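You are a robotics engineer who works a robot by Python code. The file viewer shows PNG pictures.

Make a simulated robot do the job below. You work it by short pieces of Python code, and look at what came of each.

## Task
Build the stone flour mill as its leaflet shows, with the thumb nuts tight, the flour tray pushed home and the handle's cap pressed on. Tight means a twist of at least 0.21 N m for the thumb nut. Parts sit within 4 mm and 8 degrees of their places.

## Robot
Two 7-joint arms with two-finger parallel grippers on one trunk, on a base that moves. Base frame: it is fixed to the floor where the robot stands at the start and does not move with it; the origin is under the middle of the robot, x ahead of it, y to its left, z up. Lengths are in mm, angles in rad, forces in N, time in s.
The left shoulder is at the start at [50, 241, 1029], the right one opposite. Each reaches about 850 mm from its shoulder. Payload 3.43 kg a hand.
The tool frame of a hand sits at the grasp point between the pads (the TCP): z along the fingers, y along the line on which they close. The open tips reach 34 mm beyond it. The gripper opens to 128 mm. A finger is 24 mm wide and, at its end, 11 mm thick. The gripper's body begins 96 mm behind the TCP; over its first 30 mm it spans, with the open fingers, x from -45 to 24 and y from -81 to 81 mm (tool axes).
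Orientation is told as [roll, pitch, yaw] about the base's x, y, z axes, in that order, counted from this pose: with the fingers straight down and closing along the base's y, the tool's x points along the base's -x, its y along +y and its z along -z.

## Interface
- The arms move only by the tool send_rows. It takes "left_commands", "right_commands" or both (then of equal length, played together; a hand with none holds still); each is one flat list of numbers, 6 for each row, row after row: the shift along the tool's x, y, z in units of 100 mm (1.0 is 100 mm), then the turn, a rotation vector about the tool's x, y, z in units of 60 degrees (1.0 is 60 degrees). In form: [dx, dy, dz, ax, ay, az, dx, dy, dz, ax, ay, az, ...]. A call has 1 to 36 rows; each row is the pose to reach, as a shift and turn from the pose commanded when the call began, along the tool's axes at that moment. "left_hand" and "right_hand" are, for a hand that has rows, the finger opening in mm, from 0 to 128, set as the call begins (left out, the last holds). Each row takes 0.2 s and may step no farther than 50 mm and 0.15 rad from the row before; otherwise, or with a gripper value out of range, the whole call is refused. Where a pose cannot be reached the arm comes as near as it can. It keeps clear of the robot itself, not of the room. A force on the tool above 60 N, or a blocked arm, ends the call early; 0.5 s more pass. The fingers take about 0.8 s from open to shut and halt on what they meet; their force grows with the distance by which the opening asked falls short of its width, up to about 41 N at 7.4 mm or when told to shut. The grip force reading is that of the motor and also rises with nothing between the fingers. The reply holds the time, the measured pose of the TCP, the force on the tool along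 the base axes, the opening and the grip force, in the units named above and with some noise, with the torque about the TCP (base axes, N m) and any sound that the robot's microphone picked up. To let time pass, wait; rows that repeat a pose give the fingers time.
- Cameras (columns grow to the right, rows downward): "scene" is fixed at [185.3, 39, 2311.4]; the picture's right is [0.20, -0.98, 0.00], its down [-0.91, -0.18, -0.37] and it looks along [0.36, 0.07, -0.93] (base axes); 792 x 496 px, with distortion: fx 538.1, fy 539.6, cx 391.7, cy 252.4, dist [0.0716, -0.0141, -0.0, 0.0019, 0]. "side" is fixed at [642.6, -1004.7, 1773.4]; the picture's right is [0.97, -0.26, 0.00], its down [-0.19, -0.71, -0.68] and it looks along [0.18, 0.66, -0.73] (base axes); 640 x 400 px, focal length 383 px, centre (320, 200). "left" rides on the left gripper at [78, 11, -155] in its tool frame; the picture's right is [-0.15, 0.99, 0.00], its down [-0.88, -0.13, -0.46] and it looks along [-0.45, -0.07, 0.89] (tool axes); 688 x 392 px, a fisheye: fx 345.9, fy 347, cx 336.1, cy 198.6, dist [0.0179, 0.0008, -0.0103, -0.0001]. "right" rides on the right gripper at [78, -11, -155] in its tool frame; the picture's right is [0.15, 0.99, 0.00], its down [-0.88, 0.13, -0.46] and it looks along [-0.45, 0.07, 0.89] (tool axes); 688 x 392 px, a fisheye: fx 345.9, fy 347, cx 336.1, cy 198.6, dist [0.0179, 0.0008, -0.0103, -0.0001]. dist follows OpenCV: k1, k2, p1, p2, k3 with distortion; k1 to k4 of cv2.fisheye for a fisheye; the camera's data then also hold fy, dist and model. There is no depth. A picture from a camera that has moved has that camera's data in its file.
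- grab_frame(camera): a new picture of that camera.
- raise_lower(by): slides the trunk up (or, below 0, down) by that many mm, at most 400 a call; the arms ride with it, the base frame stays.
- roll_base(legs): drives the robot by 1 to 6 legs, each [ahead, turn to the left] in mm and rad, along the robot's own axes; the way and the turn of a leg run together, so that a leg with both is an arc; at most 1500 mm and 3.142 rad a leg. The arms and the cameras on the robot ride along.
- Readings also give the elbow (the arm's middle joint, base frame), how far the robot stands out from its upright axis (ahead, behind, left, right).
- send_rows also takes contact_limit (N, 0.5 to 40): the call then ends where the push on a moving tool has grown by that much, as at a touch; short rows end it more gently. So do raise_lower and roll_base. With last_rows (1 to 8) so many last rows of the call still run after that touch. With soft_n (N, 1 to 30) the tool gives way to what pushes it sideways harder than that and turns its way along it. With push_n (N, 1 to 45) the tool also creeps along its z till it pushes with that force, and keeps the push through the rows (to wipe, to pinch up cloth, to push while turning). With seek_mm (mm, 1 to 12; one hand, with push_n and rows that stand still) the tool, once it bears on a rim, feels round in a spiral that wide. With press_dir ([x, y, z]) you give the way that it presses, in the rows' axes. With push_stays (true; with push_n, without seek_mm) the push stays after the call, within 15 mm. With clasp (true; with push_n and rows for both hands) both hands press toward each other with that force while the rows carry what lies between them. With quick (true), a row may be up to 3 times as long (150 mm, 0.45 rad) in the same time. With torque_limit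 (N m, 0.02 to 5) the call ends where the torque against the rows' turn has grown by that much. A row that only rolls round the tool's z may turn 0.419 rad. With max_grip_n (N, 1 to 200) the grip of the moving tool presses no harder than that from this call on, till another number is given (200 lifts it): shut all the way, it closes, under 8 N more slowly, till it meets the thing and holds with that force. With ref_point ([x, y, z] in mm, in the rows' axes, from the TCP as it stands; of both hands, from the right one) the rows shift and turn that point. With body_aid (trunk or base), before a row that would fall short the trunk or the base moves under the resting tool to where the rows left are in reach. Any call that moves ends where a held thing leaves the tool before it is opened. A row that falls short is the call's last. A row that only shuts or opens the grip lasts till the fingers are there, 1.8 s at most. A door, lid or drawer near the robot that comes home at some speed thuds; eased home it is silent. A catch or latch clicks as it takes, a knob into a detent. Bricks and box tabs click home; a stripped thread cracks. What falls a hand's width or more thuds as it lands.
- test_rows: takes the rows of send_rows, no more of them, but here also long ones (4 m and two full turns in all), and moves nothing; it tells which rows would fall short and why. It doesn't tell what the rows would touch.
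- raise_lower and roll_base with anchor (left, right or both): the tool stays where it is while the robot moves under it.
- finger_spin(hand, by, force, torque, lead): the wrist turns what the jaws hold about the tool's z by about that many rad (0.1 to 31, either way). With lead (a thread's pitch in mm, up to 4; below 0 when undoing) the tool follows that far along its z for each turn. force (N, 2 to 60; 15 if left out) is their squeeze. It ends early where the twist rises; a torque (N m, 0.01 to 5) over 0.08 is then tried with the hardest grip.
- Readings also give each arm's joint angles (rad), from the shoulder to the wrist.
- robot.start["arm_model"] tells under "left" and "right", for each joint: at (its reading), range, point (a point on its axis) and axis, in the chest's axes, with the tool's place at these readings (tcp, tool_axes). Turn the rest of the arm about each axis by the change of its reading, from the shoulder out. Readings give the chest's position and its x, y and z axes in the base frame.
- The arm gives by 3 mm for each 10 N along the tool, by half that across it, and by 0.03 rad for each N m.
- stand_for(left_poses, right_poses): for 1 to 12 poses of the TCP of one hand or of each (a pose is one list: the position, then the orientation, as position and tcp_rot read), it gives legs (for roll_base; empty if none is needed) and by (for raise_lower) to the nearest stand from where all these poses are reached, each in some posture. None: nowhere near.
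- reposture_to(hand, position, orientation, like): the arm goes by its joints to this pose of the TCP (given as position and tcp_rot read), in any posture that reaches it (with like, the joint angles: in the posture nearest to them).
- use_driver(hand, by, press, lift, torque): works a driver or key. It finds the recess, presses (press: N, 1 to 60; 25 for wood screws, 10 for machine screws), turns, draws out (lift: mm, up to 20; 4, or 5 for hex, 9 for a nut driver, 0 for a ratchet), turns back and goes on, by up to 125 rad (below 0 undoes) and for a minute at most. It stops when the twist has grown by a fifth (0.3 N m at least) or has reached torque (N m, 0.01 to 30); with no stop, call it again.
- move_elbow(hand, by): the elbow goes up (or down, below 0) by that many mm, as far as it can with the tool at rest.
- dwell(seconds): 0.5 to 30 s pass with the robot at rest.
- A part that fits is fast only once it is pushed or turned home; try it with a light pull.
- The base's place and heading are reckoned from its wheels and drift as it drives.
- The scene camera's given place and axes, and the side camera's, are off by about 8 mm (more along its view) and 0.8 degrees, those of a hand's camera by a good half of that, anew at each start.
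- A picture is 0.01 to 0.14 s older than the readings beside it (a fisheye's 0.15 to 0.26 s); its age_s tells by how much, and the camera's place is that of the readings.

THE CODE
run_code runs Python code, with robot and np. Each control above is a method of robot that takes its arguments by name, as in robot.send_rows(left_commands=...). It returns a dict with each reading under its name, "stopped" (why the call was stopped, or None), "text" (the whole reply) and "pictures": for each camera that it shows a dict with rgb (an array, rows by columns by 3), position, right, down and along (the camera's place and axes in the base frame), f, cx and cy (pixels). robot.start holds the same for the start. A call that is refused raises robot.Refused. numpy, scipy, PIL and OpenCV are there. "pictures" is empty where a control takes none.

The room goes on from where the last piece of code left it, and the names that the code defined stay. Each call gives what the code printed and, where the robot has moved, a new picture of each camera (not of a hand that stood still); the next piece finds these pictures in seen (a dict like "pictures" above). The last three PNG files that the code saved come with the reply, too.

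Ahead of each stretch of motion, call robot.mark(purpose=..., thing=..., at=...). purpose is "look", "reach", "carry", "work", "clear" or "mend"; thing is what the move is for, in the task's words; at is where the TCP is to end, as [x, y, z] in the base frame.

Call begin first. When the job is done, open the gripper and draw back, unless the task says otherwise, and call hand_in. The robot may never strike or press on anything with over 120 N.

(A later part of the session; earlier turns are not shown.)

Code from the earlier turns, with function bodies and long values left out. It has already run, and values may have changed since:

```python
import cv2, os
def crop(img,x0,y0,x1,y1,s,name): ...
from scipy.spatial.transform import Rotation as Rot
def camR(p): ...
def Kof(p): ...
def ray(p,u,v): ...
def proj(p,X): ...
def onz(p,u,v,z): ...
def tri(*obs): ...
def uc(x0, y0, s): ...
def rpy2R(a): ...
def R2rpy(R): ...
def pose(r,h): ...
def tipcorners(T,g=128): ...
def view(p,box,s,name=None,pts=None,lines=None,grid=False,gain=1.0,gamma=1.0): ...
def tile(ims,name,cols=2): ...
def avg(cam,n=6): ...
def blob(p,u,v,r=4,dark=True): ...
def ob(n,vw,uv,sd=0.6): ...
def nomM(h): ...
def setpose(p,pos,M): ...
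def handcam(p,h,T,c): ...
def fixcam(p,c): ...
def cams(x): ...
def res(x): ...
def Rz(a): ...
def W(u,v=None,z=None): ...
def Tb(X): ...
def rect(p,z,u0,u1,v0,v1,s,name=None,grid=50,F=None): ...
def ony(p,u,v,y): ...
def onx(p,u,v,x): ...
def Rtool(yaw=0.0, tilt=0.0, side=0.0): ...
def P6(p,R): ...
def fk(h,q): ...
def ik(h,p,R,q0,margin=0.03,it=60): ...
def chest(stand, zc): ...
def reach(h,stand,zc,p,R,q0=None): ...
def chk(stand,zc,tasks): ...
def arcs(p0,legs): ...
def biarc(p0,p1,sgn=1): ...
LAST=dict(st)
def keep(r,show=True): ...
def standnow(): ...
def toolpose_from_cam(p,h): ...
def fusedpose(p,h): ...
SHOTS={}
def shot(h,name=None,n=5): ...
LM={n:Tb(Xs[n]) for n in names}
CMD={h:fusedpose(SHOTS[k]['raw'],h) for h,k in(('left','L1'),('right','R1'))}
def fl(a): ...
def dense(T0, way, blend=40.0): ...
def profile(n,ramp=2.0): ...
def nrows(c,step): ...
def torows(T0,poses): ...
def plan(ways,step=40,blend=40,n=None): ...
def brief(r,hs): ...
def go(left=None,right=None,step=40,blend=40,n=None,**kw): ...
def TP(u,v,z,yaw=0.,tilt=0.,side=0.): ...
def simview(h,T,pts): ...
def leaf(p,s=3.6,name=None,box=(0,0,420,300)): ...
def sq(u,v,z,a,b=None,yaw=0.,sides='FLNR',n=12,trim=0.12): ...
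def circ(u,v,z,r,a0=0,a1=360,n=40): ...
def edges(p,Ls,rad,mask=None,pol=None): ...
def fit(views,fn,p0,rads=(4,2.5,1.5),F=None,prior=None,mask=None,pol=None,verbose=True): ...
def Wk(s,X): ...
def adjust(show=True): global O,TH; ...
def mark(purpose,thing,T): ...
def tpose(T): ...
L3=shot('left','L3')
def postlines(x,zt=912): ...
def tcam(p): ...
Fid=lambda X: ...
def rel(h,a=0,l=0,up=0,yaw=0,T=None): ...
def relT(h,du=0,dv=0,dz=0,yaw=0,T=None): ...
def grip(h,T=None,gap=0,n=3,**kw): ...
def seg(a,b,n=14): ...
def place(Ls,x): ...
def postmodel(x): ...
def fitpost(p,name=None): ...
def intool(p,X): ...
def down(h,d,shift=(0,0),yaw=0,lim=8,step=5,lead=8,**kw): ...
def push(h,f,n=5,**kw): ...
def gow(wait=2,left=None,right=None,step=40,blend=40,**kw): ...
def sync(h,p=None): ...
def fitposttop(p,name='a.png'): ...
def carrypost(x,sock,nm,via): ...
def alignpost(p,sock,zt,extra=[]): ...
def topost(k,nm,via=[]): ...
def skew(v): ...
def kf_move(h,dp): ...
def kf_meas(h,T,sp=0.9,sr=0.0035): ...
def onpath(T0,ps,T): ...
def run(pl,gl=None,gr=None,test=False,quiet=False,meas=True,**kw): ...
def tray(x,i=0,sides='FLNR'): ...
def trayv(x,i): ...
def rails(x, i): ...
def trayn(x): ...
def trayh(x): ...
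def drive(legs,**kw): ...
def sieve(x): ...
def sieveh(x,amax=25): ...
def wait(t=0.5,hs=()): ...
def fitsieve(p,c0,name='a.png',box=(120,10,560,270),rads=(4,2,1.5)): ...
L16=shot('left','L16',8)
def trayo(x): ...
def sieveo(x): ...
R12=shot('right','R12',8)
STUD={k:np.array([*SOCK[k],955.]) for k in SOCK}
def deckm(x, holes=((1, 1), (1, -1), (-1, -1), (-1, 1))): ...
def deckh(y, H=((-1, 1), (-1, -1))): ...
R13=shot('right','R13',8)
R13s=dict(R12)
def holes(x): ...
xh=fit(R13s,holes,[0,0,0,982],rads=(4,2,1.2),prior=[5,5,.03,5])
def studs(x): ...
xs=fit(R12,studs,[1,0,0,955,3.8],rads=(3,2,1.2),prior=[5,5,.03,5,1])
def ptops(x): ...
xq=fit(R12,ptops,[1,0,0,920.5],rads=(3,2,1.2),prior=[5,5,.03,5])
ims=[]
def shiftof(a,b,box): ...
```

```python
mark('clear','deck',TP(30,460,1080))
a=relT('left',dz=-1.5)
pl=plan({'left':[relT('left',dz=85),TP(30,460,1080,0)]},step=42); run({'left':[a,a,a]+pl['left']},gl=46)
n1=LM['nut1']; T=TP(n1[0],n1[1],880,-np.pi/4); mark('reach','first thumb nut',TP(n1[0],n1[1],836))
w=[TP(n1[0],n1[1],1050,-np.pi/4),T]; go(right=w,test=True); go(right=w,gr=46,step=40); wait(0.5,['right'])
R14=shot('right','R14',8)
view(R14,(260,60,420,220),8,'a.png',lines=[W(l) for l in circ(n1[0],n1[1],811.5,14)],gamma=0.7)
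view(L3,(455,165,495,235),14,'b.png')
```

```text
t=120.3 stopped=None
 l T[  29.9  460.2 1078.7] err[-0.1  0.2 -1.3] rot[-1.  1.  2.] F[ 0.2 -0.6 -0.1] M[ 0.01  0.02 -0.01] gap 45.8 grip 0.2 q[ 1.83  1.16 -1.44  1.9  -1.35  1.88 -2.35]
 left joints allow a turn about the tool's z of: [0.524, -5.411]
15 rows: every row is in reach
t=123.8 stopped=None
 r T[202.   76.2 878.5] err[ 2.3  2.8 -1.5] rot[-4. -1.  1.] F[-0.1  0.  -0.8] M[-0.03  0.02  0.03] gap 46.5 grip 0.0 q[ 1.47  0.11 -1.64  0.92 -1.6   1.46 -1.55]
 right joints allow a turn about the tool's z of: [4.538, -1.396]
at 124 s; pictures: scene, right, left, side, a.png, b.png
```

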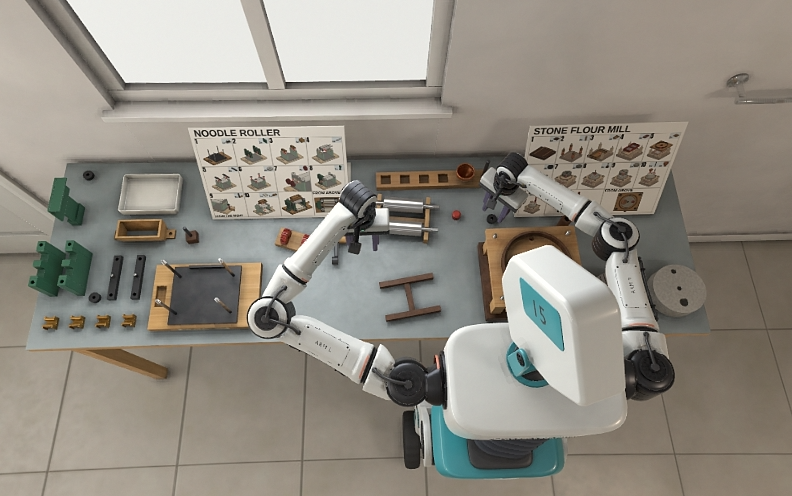

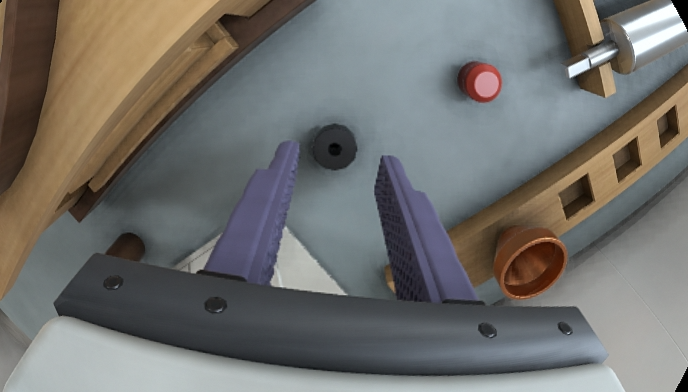

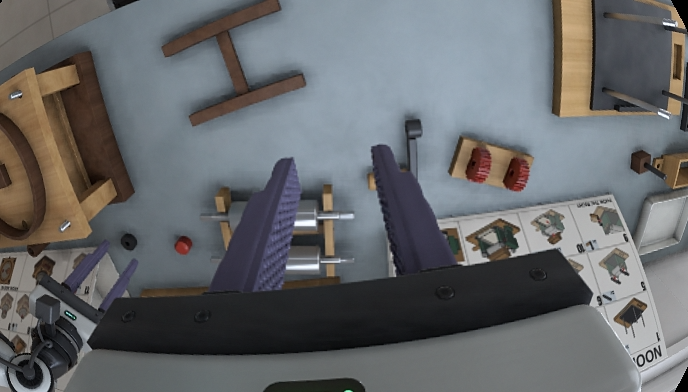

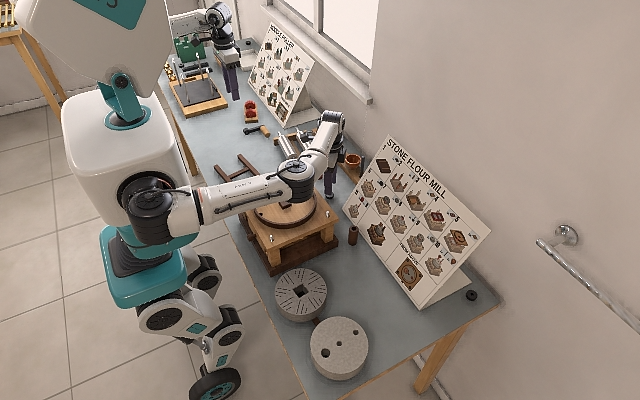

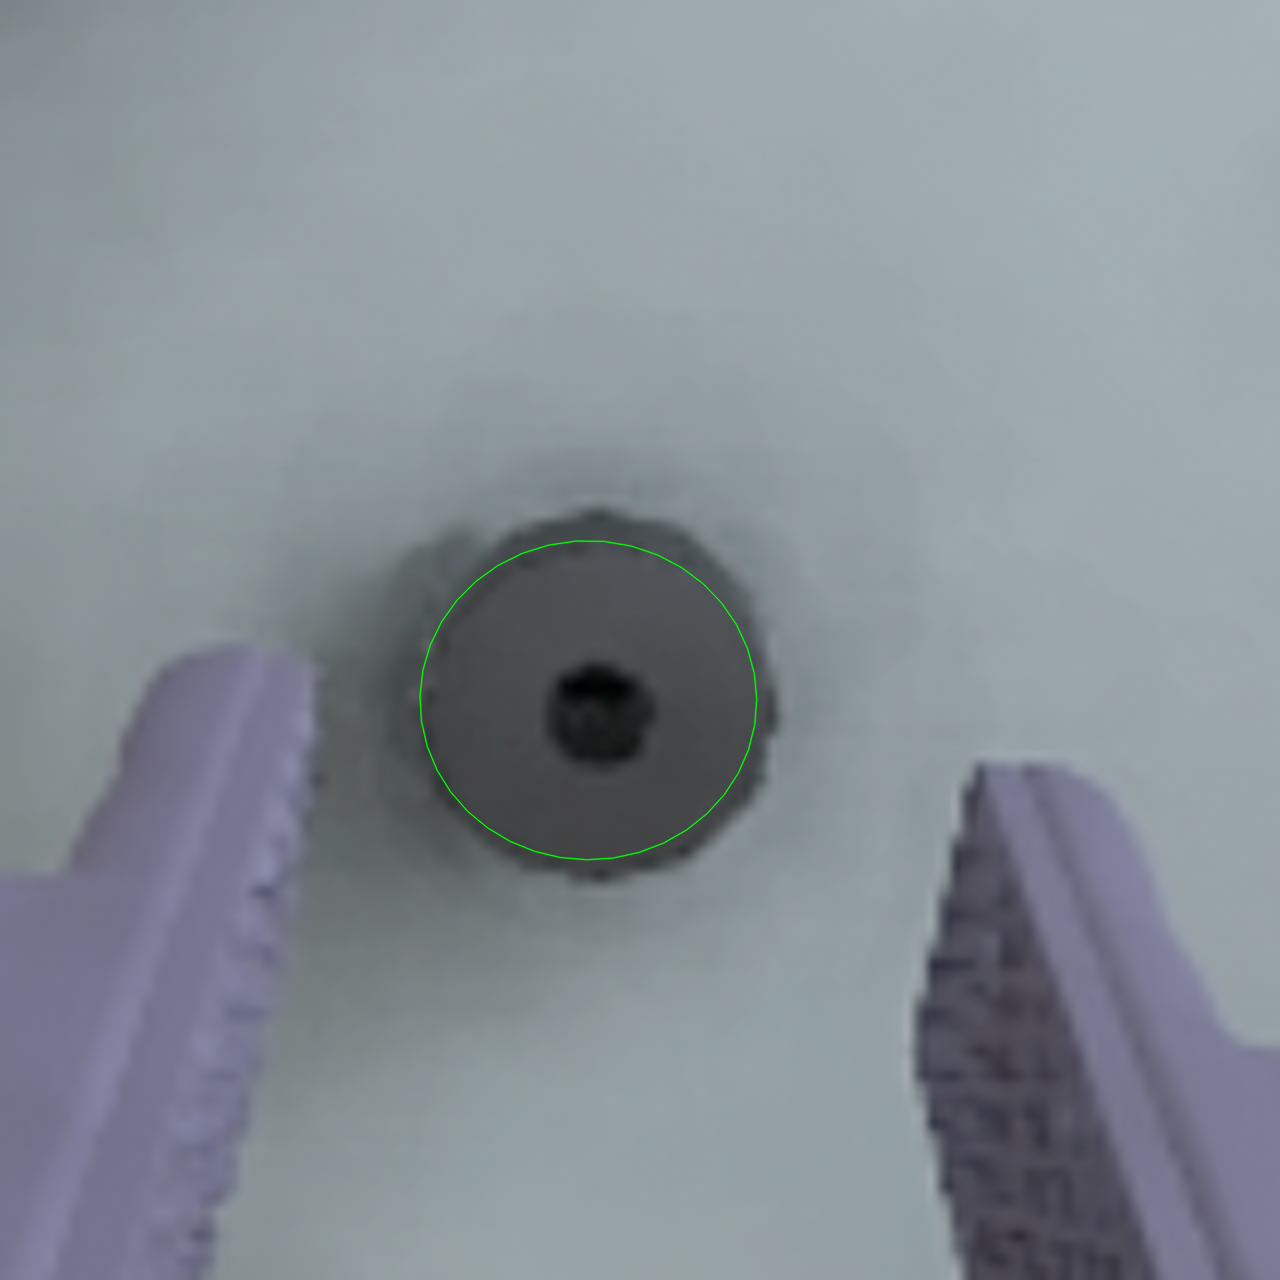

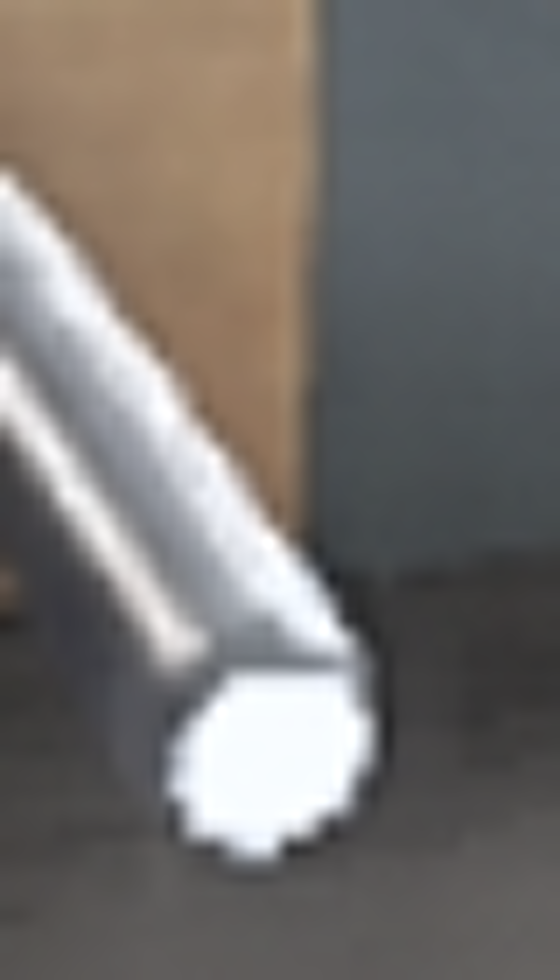

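```python
def nutm(x): return circ(x[0],x[1],x[2],x[3],n=24)+circ(x[0],x[1],x[2],x[4],-80,80,24)
def findnut(p,ztop,guess=None,name='a.png',held=False):
    q=tcam(p); z=ztop
    if guess is None: guess=(0,0)
    # darkest blob near the guess is the bore
    uv=proj(q,Fid([guess[0],guess[1],z]))[0]; g=cv2.GaussianBlur(q['rgb'].astype(np.float32).mean(2),(0,0),3)-cv2.GaussianBlur(q['rgb'].astype(np.float32).mean(2),(0,0),9)*0.3
    r=8 if held else 22; x0,y0=int(uv[0])-r,int(uv[1])-r; w=g[y0:y0+2*r,x0:x0+2*r]; iy,ix=np.unravel_index(w.argmin(),w.shape)
    o,d=ray(q,x0+ix,y0+iy); c=Fid(o+d*(-z-o[2])/d[2])
    x=fit(q,lambda x:circ(x[0],x[1],z,x[2],n=30),[c[0],c[1],4.5],F=Fid,rads=(3,2,1.2),prior=[5,5,0.5],pol=None)
    y=fit(q,lambda y:circ(y[0],y[1],z,y[2],-70 if not held else -45,70 if not held else 45,30)+circ(y[0],y[1],z,x[2],n=30),[x[0],x[1],14.5],F=Fid,rads=(2.5,1.5),prior=[3,3,1])
    uv=proj(q,Fid([y[0],y[1],z]))[0]
    view(q,(uv[0]-50,uv[1]-45,uv[0]+50,uv[1]+45),8,name,lines=[Fid(l) for l in circ(y[0],y[1],z,y[2])+circ(y[0],y[1],z,x[2])],gamma=0.6); return np.array([y[0],y[1],z])
c=intool(R14,n1); c=findnut(R14,c[2],c[:2],'b.png'); print(c)
T=rel('right',c[0],c[1],c[2]+26.5); go(right=[rel('right',c[0],c[1],-15),T],step=16,blend=8); r=grip('right',n=4)
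R15=shot('right','R15'); cn=findnut(R15,-26.5,held=True); print(cn)
```

```text
fit [0.832, -1.78, 4.239] med 0.24 px, used 28/30
fit [0.823, -1.918, 14.874] med 0.19 px, used 58/60
[  0.82  -1.92 -67.73]
t=125.5 stopped=None
 r T[200.2  72.  839.5] err[-0.4 -1.3  1.7] rot[-2.  1.  1.] F[-0.4  0.   0.5] M[-0.02  0.03 -0.03] gap 46.5 grip 0.1 q[ 1.41  0.1  -1.66  0.89 -1.63  1.39 -1.56]
 right joints allow a turn about the tool's z of: [4.538, -1.396]
t=126.8 stopped=None
 r T[200.2  72.  839.4] err[-0.3 -0.9  1.2] rot[-2.  1.  1.] F[-0.5 -0.5  0.4] M[ 0.01 -0.01  0.  ] gap 28.3 grip 41.3 q[ 1.41  0.1  -1.66  0.89 -1.63  1.39 -1.56]
 right joints allow a turn about the tool's z of: [4.538, -1.396]
fit [0.091, 0.216, 4.375] med 0.10 px, used 30/30
fit [0.089, 0.159, 14.581] med 0.16 px, used 56/60
[  0.09   0.16 -26.5 ]
at 127 s; pictures: scene, right, side, b.png, a.png
```

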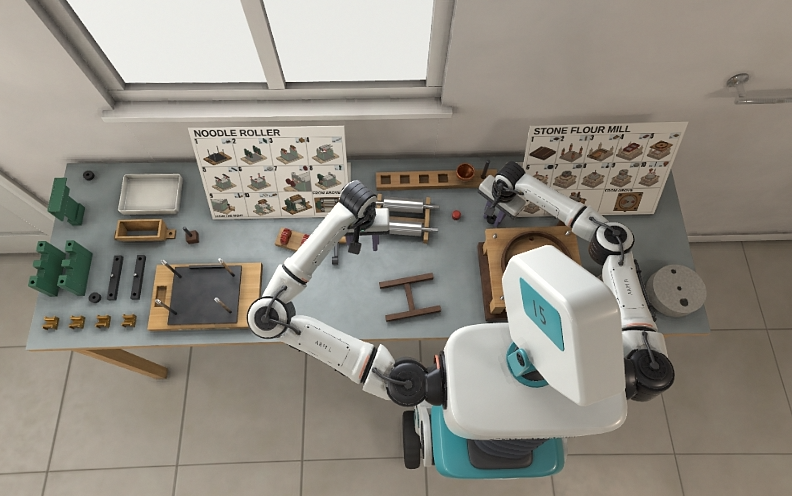

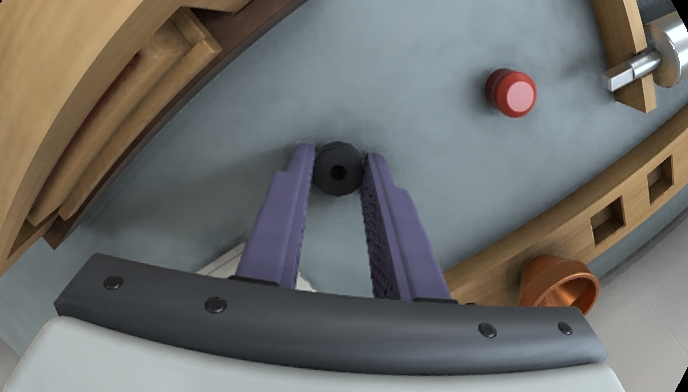

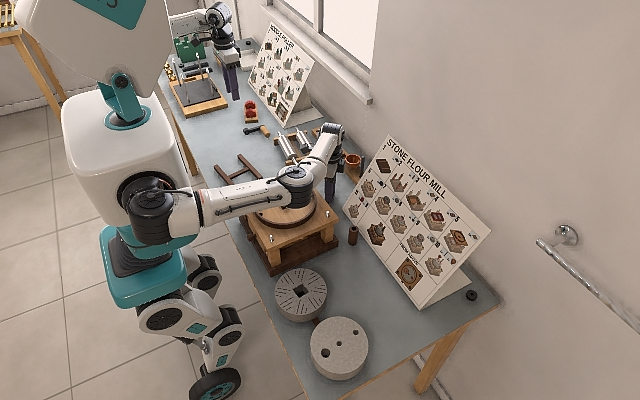

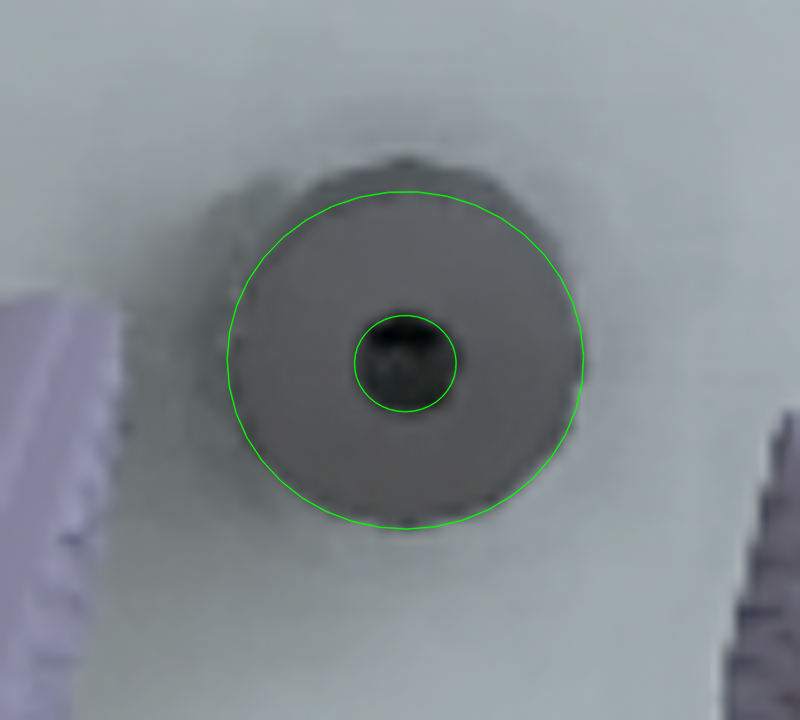

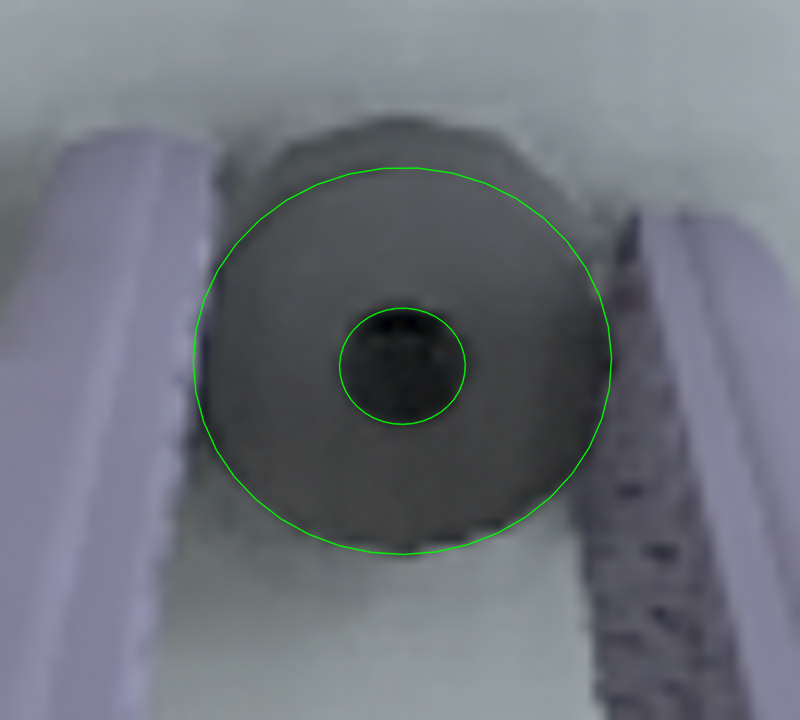

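```python
ZD=935.0; ZS=955.4
def studm(x,cam): # stud in the hand's upright axes: flanks and the far half of its top
    d=np.array([x[0],x[1],0])-[cam[0],cam[1],0]; an=np.arctan2(d[1],d[0]); n=np.array([-np.sin(an),np.cos(an),0])
    return circ(x[0],x[1],x[2]-0.8,x[3]-0.2,np.degrees(an)-80,np.degrees(an)+80,16)+[seg(np.array([x[0],x[1],x[2]-2])+e*x[3]*n,np.array([x[0],x[1],x[2]-18])+e*x[3]*n,10) for e in(-1,1)]
def findstud(p,uvt,name='b.png'):
    q=tcam(p); c=intool(p,[*uvt,ZS]); cam=Fid(q['position'])
    x=fit(q,lambda x:studm([x[0],x[1],c[2],x[2]],cam),[c[0],c[1],4],F=Fid,rads=(4,2,1.2),prior=[5,5,0.3])
    uv=proj(q,Fid([x[0],x[1],c[2]]))[0]
    tile([view(q,(uv[0]-30,uv[1]-35,uv[0]+30,uv[1]+35),11,lines=l) for l in(None,[Fid(l) for l in studm([x[0],x[1],c[2],x[2]],cam)])],name); print('expected',c); return np.array([x[0],x[1],c[2]])
def hover(st_,yaw,off=22,z=1005): return TP(st_[0]+off*np.cos(yaw),st_[1]+off*np.sin(yaw),z,yaw)
T=hover((88,100),-np.pi/4); mark('carry','first thumb nut',TP(88,100,990))
go(right=[relT('right',-8,0,185),T],step=36,blend=45); wait(0.5,['right'])
R16=shot('right','R16',8); cn=findnut(R16,-26.5,held=True); cs=findstud(R16,(88.5,101)); print(cs-cn)
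```

```text
t=129.3 stopped=None
 r T[ 101.2   84.4 1006.4] err[-2.4 -0.   1.4] rot[-4. -1.  1.] F[0.6 0.5 0.3] M[0.03 0.   0.01] gap 28.3 grip 40.8 q[ 1.7   0.3  -1.55  1.49 -1.46  1.65 -1.17]
 right joints allow a turn about the tool's z of: [4.189, -1.745]
fit [1.201, 0.175, 3.965] med 0.18 px, used 25/30
fit [1.193, 0.144, 13.374] med 0.21 px, used 49/60
fit [-21.716, 1.347, 3.884] med 0.09 px, used 26/36
expected [-20.9    2.39 -50.15]
[-22.91   1.2  -23.65]
at 130 s; pictures: scene, right, side, a.png, b.png
```

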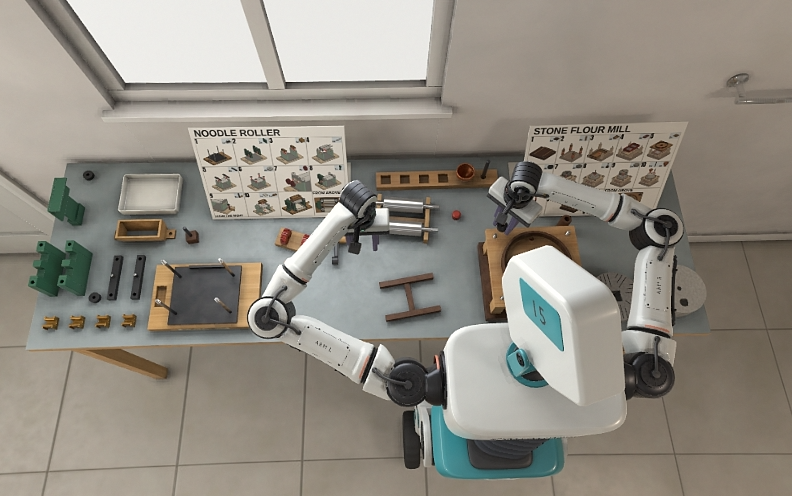

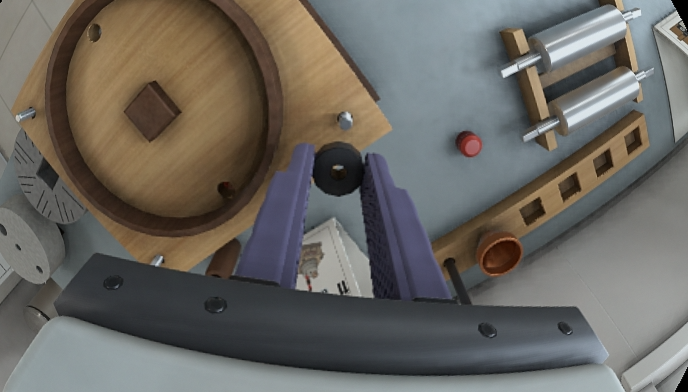

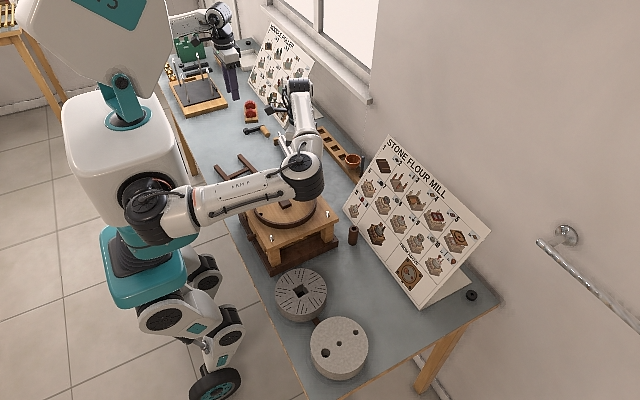

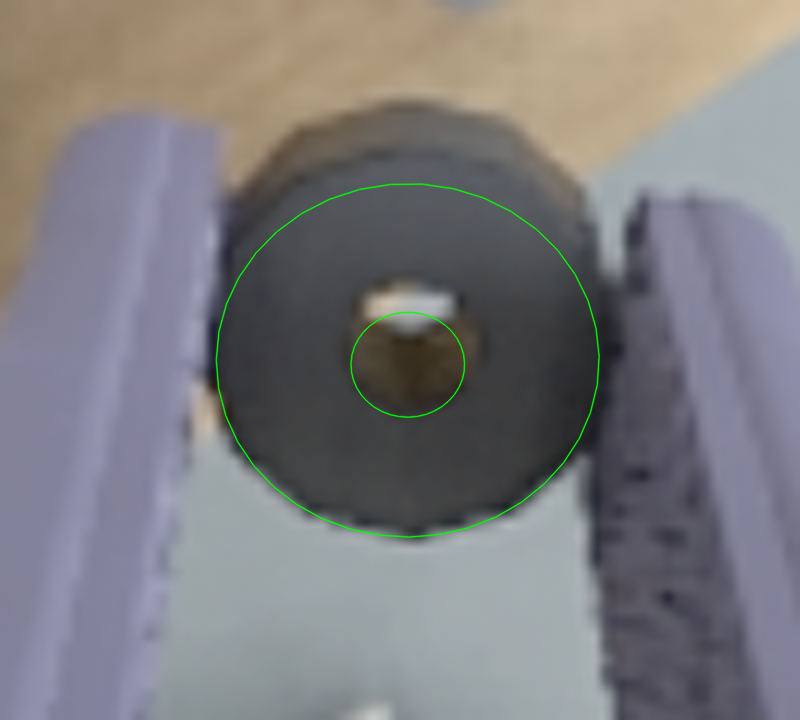

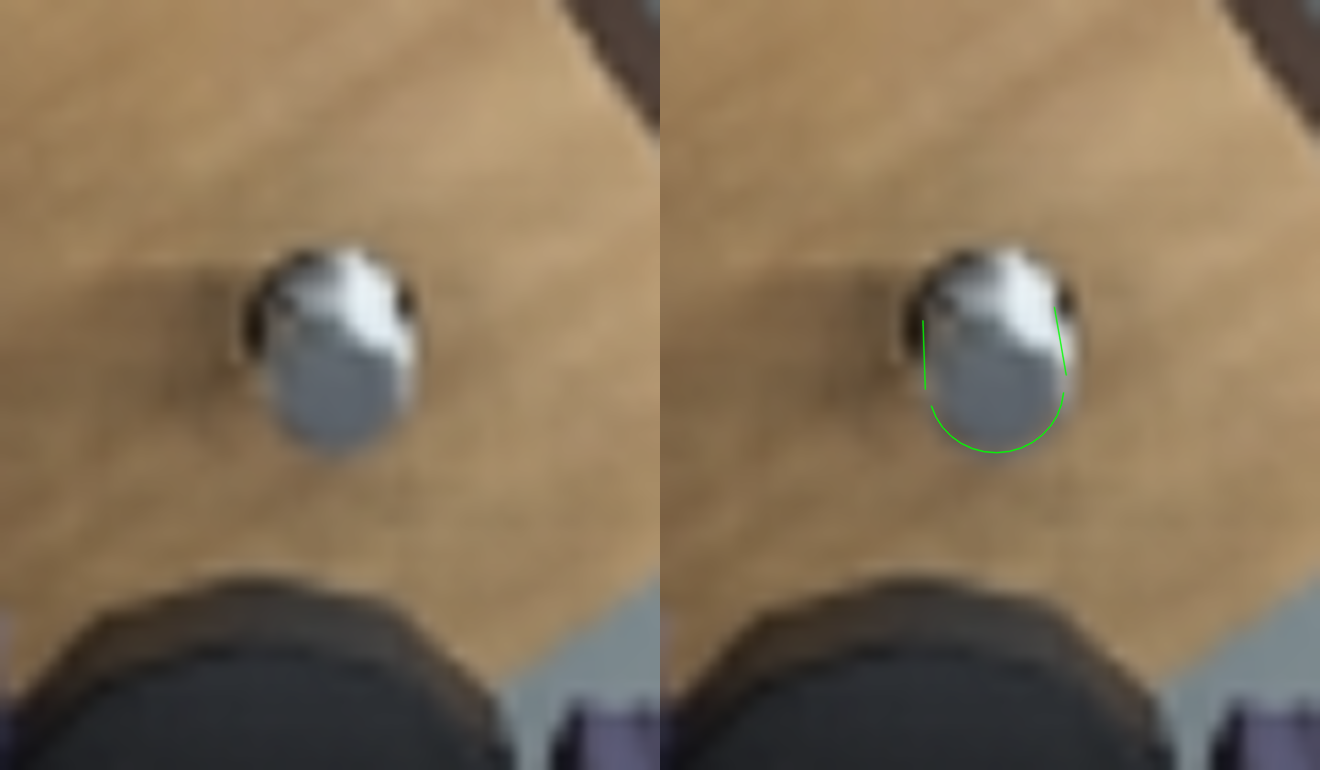

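```python
a=rel('right',-21.7,1.4,-4); go(right=[a],step=12)
r=down('right',27,lim=4,lead=3)
print('nut bottom',Tb(pose(r,'right')[0])[2]-38.5)
R17=shot('right','R17',8); L22=shot('left',n=8)
q=proj(L22,W(88,100,950))[0]
tile([view(R17,(290,120,390,220),7,gamma=0.6),view(L22,(q[0]-35,q[1]-35,q[0]+35,q[1]+35),10,gamma=0.7)],'a.png')
```

```text
t=130.5 stopped=None
 r T[  86.8  102.  1002. ] err[-1.6  1.1  0.7] rot[-4. -1.  1.] F[0.8 0.4 0.5] M[ 0.02  0.03 -0.02] gap 28.3 grip 40.6 q[ 1.69  0.27 -1.55  1.53 -1.46  1.64 -1.11]
 right joints allow a turn about the tool's z of: [4.189, -1.745]
t=131.9 stopped=stopped in row 5 (right hand): the force on the tool changed by as much as was asked; the commanded pose now lies on the row's line, as far along as the tool got
 r T[ 88.5 101.9 994. ] err[ 0.4  0.9 -0. ] rot[-2.  0.  1.] F[ 1.  -0.8  0. ] M[-0.03 -0.03  0.03] gap 28.3 grip 41.2 q[ 1.68  0.27 -1.55  1.53 -1.47  1.62 -1.11]
 right joints allow a turn about the tool's z of: [4.189, -1.745] | stopped in row 5 (right hand): the force on the tool changed by as much as was asked; the commanded pose now lies on the row's line, as far along as the tool got
nut bottom 955.5
at 132 s; pictures: scene, right, side, a.png
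```

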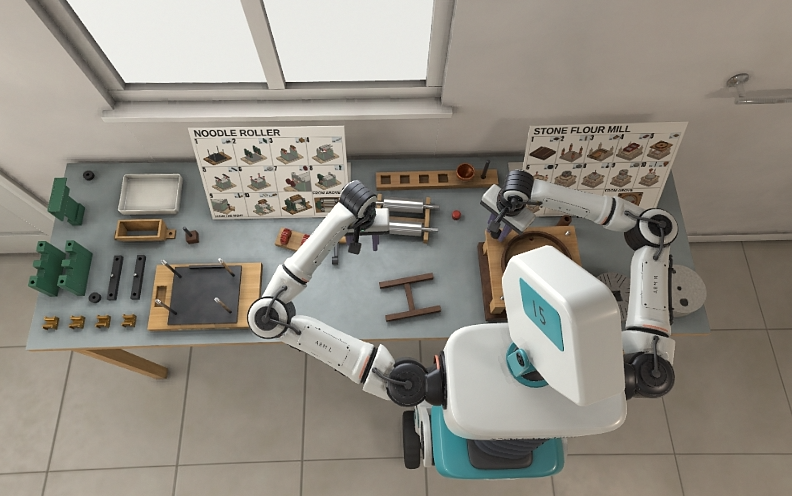

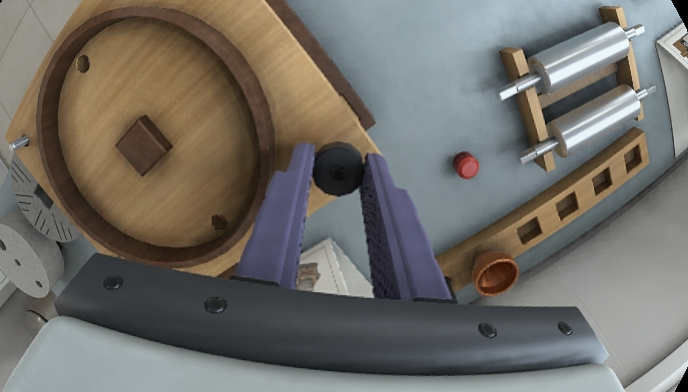

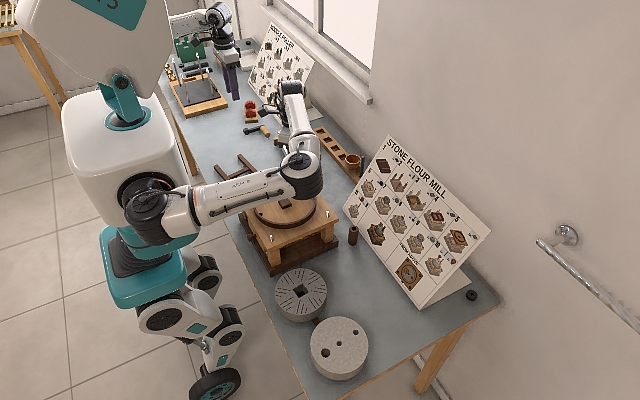

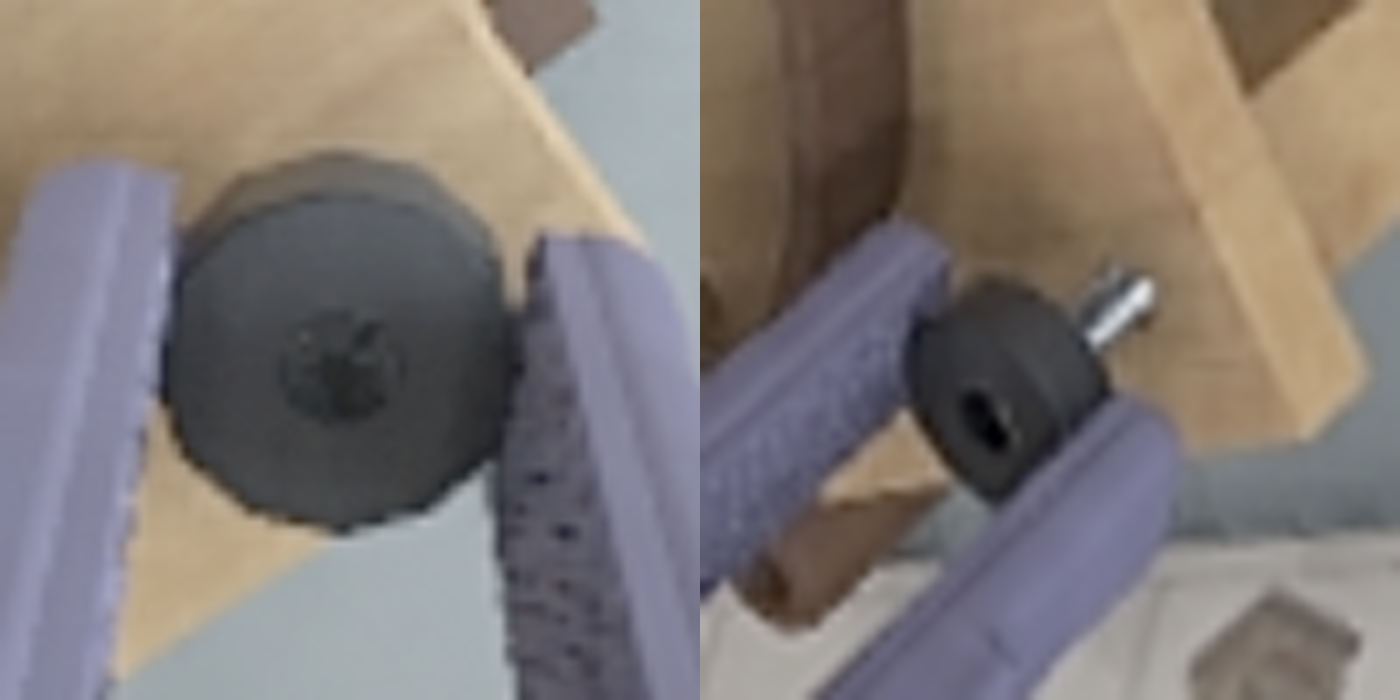

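```python
def deckT(x,parts): return [l+[0,0,x[3]] for l in place(parts,x)]
parts=[seg((-20,122.2,ZD),(95,122.2,ZD),30)]+circ(0,0,ZD+20.5,92.4,-20,140,50)+circ(0,0,ZD+20.5,86.7,-20,170,50)+circ(77.5,0,ZD,6.2,n=14)+circ(-77.5,0,ZD,6.2,n=14)
def fingermask(p):
    g=p['rgb'].astype(float); m=((g[...,2]>g[...,1]+8)&(g[...,2]>g[...,0]+5)&(g[...,0]>g[...,1]-6)).astype(np.uint8); m=cv2.morphologyEx(m,cv2.MORPH_OPEN,np.ones((3,3))); m=cv2.dilate(m,np.ones((9,9))); m[255:]=1
    return lambda Q:m[np.clip(Q[:,1].astype(int),0,391),np.clip(Q[:,0].astype(int),0,687)]==0
x16=fit(R16,lambda x:deckT(x,parts),[0.5,1,0,0],rads=(3,2,1.2),prior=[4,4,.02,2],mask=fingermask(R16))
x17=fit(R17,lambda x:deckT(x,parts),[0.5,1,0,0],rads=(3,2,1.2),prior=[4,4,.02,2],mask=fingermask(R17))
def toT(p,c): return Tb(p['T'][0]+p['T'][1]@Fid(c))
sd=(toT(R16,[-21.6,1.5,-50.15])-[x16[0],x16[1],x16[3]])@Rz(x16[2]); print('stud on deck',sd)
print('stud in tool now',intool(R17,Rz(x17[2])@sd+[x17[0],x17[1],x17[3]]))
tile([view(R16,(30,0,430,260),2,lines=[W(l) for l in deckT(x16,parts)]),view(R17,(30,0,430,260),2,lines=[W(l) for l in deckT(x17,parts)])],'a.png')
tile([view(SHOTS['L9'],(320,195,350,260),14),view(L16,(110,30,175,65),14)],'b.png')
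```

```text
fit [0.581, 0.23, 0.001, 0.62] med 0.15 px, used 99/158
fit [1.424, 0.328, 0.002, 1.813] med 0.19 px, used 99/158
stud on deck [ 86.89 100.55 954.78]
stud in tool now [ -0.26   0.   -38.45]
at 132 s; pictures: a.png, b.png
```

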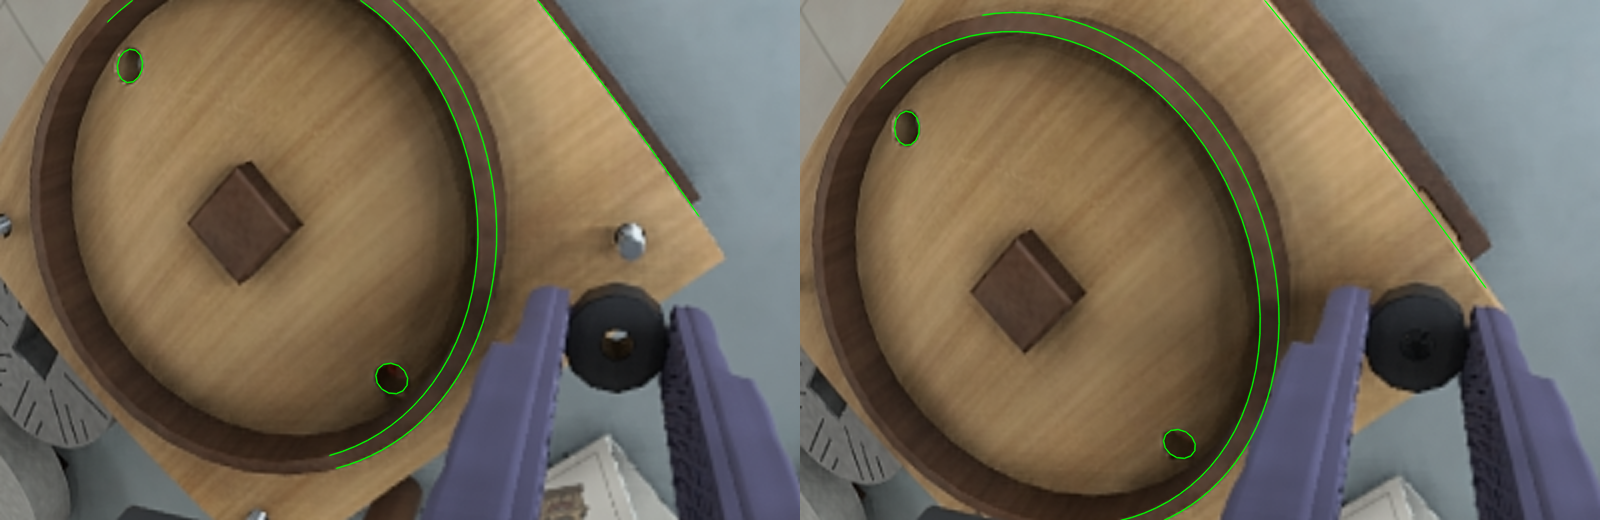

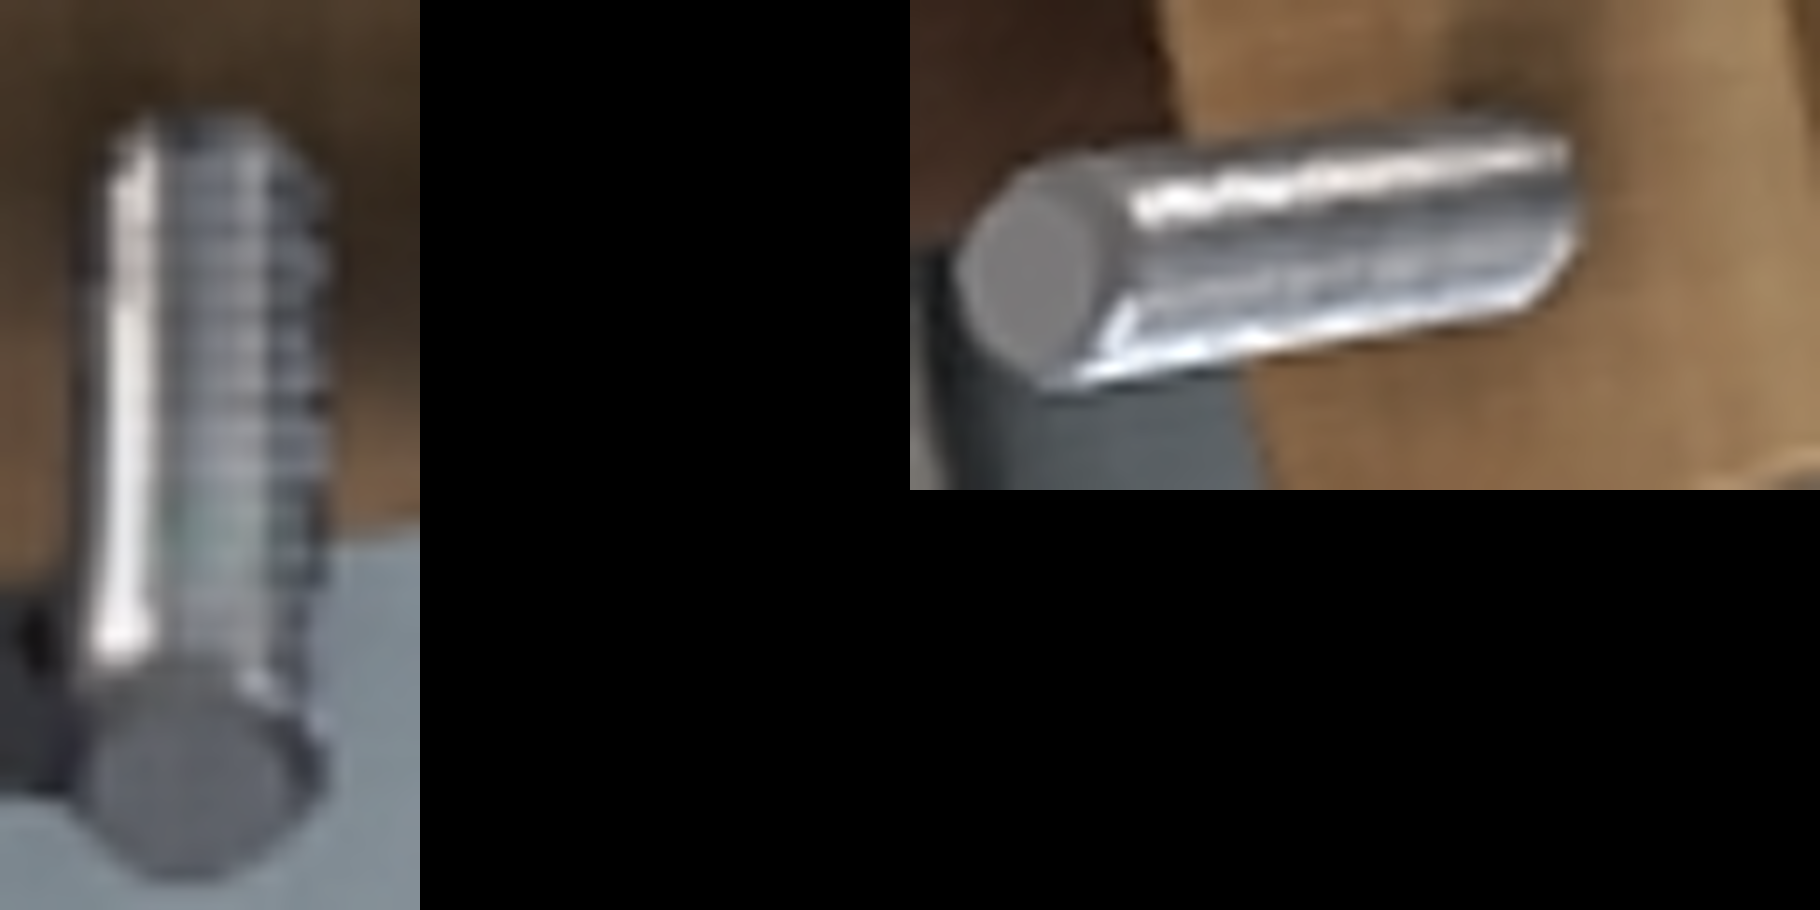

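```python
def twist(h,ang,per=0.35,lead=0.,pre=0,**kw):
    n=int(np.ceil(abs(ang)/per)); T0=CMD[h]; rows=[0.]*6*pre
    for i in range(1,n+1): a=ang*i/n; rows+=[0,0,lead*a/(2*np.pi)/100,0,0,a/(np.pi/3)]
    y0=pose(LAST,h); r=keep(robot.send_rows(**{h+'_commands':rows},**kw),False)
    p,R=pose(r,h); d=Rot.from_matrix(T0[1].T@R).as_rotvec()[2]; d=ang if not r['stopped'] else (d if abs(ang)<2.5 else d%(2*np.pi*np.sign(ang)))
    CMD[h]=(T0[0]+T0[1]@[0,0,lead*d/(2*np.pi)],T0[1]@Rz(d)); brief(r,[h]); print(' turned',d,'sank',y0[0][2]-p[2]); return r
mark('work','first thumb nut',TP(88,100,975))
r=twist('right',3.8,pre=2,push_n=5,torque_limit=0.15)
R18=shot('right','R18',8); L23=shot('left',n=8)
q=proj(L22,W(88,100,950))[0]
tile([view(L22,(q[0]-35,q[1]-35,q[0]+35,q[1]+35),10,gamma=0.7),view(L23,(q[0]-35,q[1]-35,q[0]+35,q[1]+35),10,gamma=0.7),view(R18,(290,120,390,220),7,gamma=0.6)],'a.png')
print(tpose(R17['T']),tpose(R18['T']))
```

```text
t=135.0 stopped=None
 r T[ 87.8 101.6 980.6] err[ -0.3   0.6 -13.4] rot[ 2.  3. -3.] F[1.3 1.2 4.1] M[0.01 0.07 0.03] gap 28.3 grip 40.8 q[ 1.74  0.27 -1.67  1.54 -1.41  1.52  2.69]
 right joints allow a turn about the tool's z of: [0.349, -5.585]
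 turned 3.8 sank 13.399999999999977
[ 88.3  101.   995.04  -0.    -0.    -0.78] [ 87.71 101.46 980.75   0.    -0.     1.7 ]
at 135 s; pictures: scene, right, side, a.png
```

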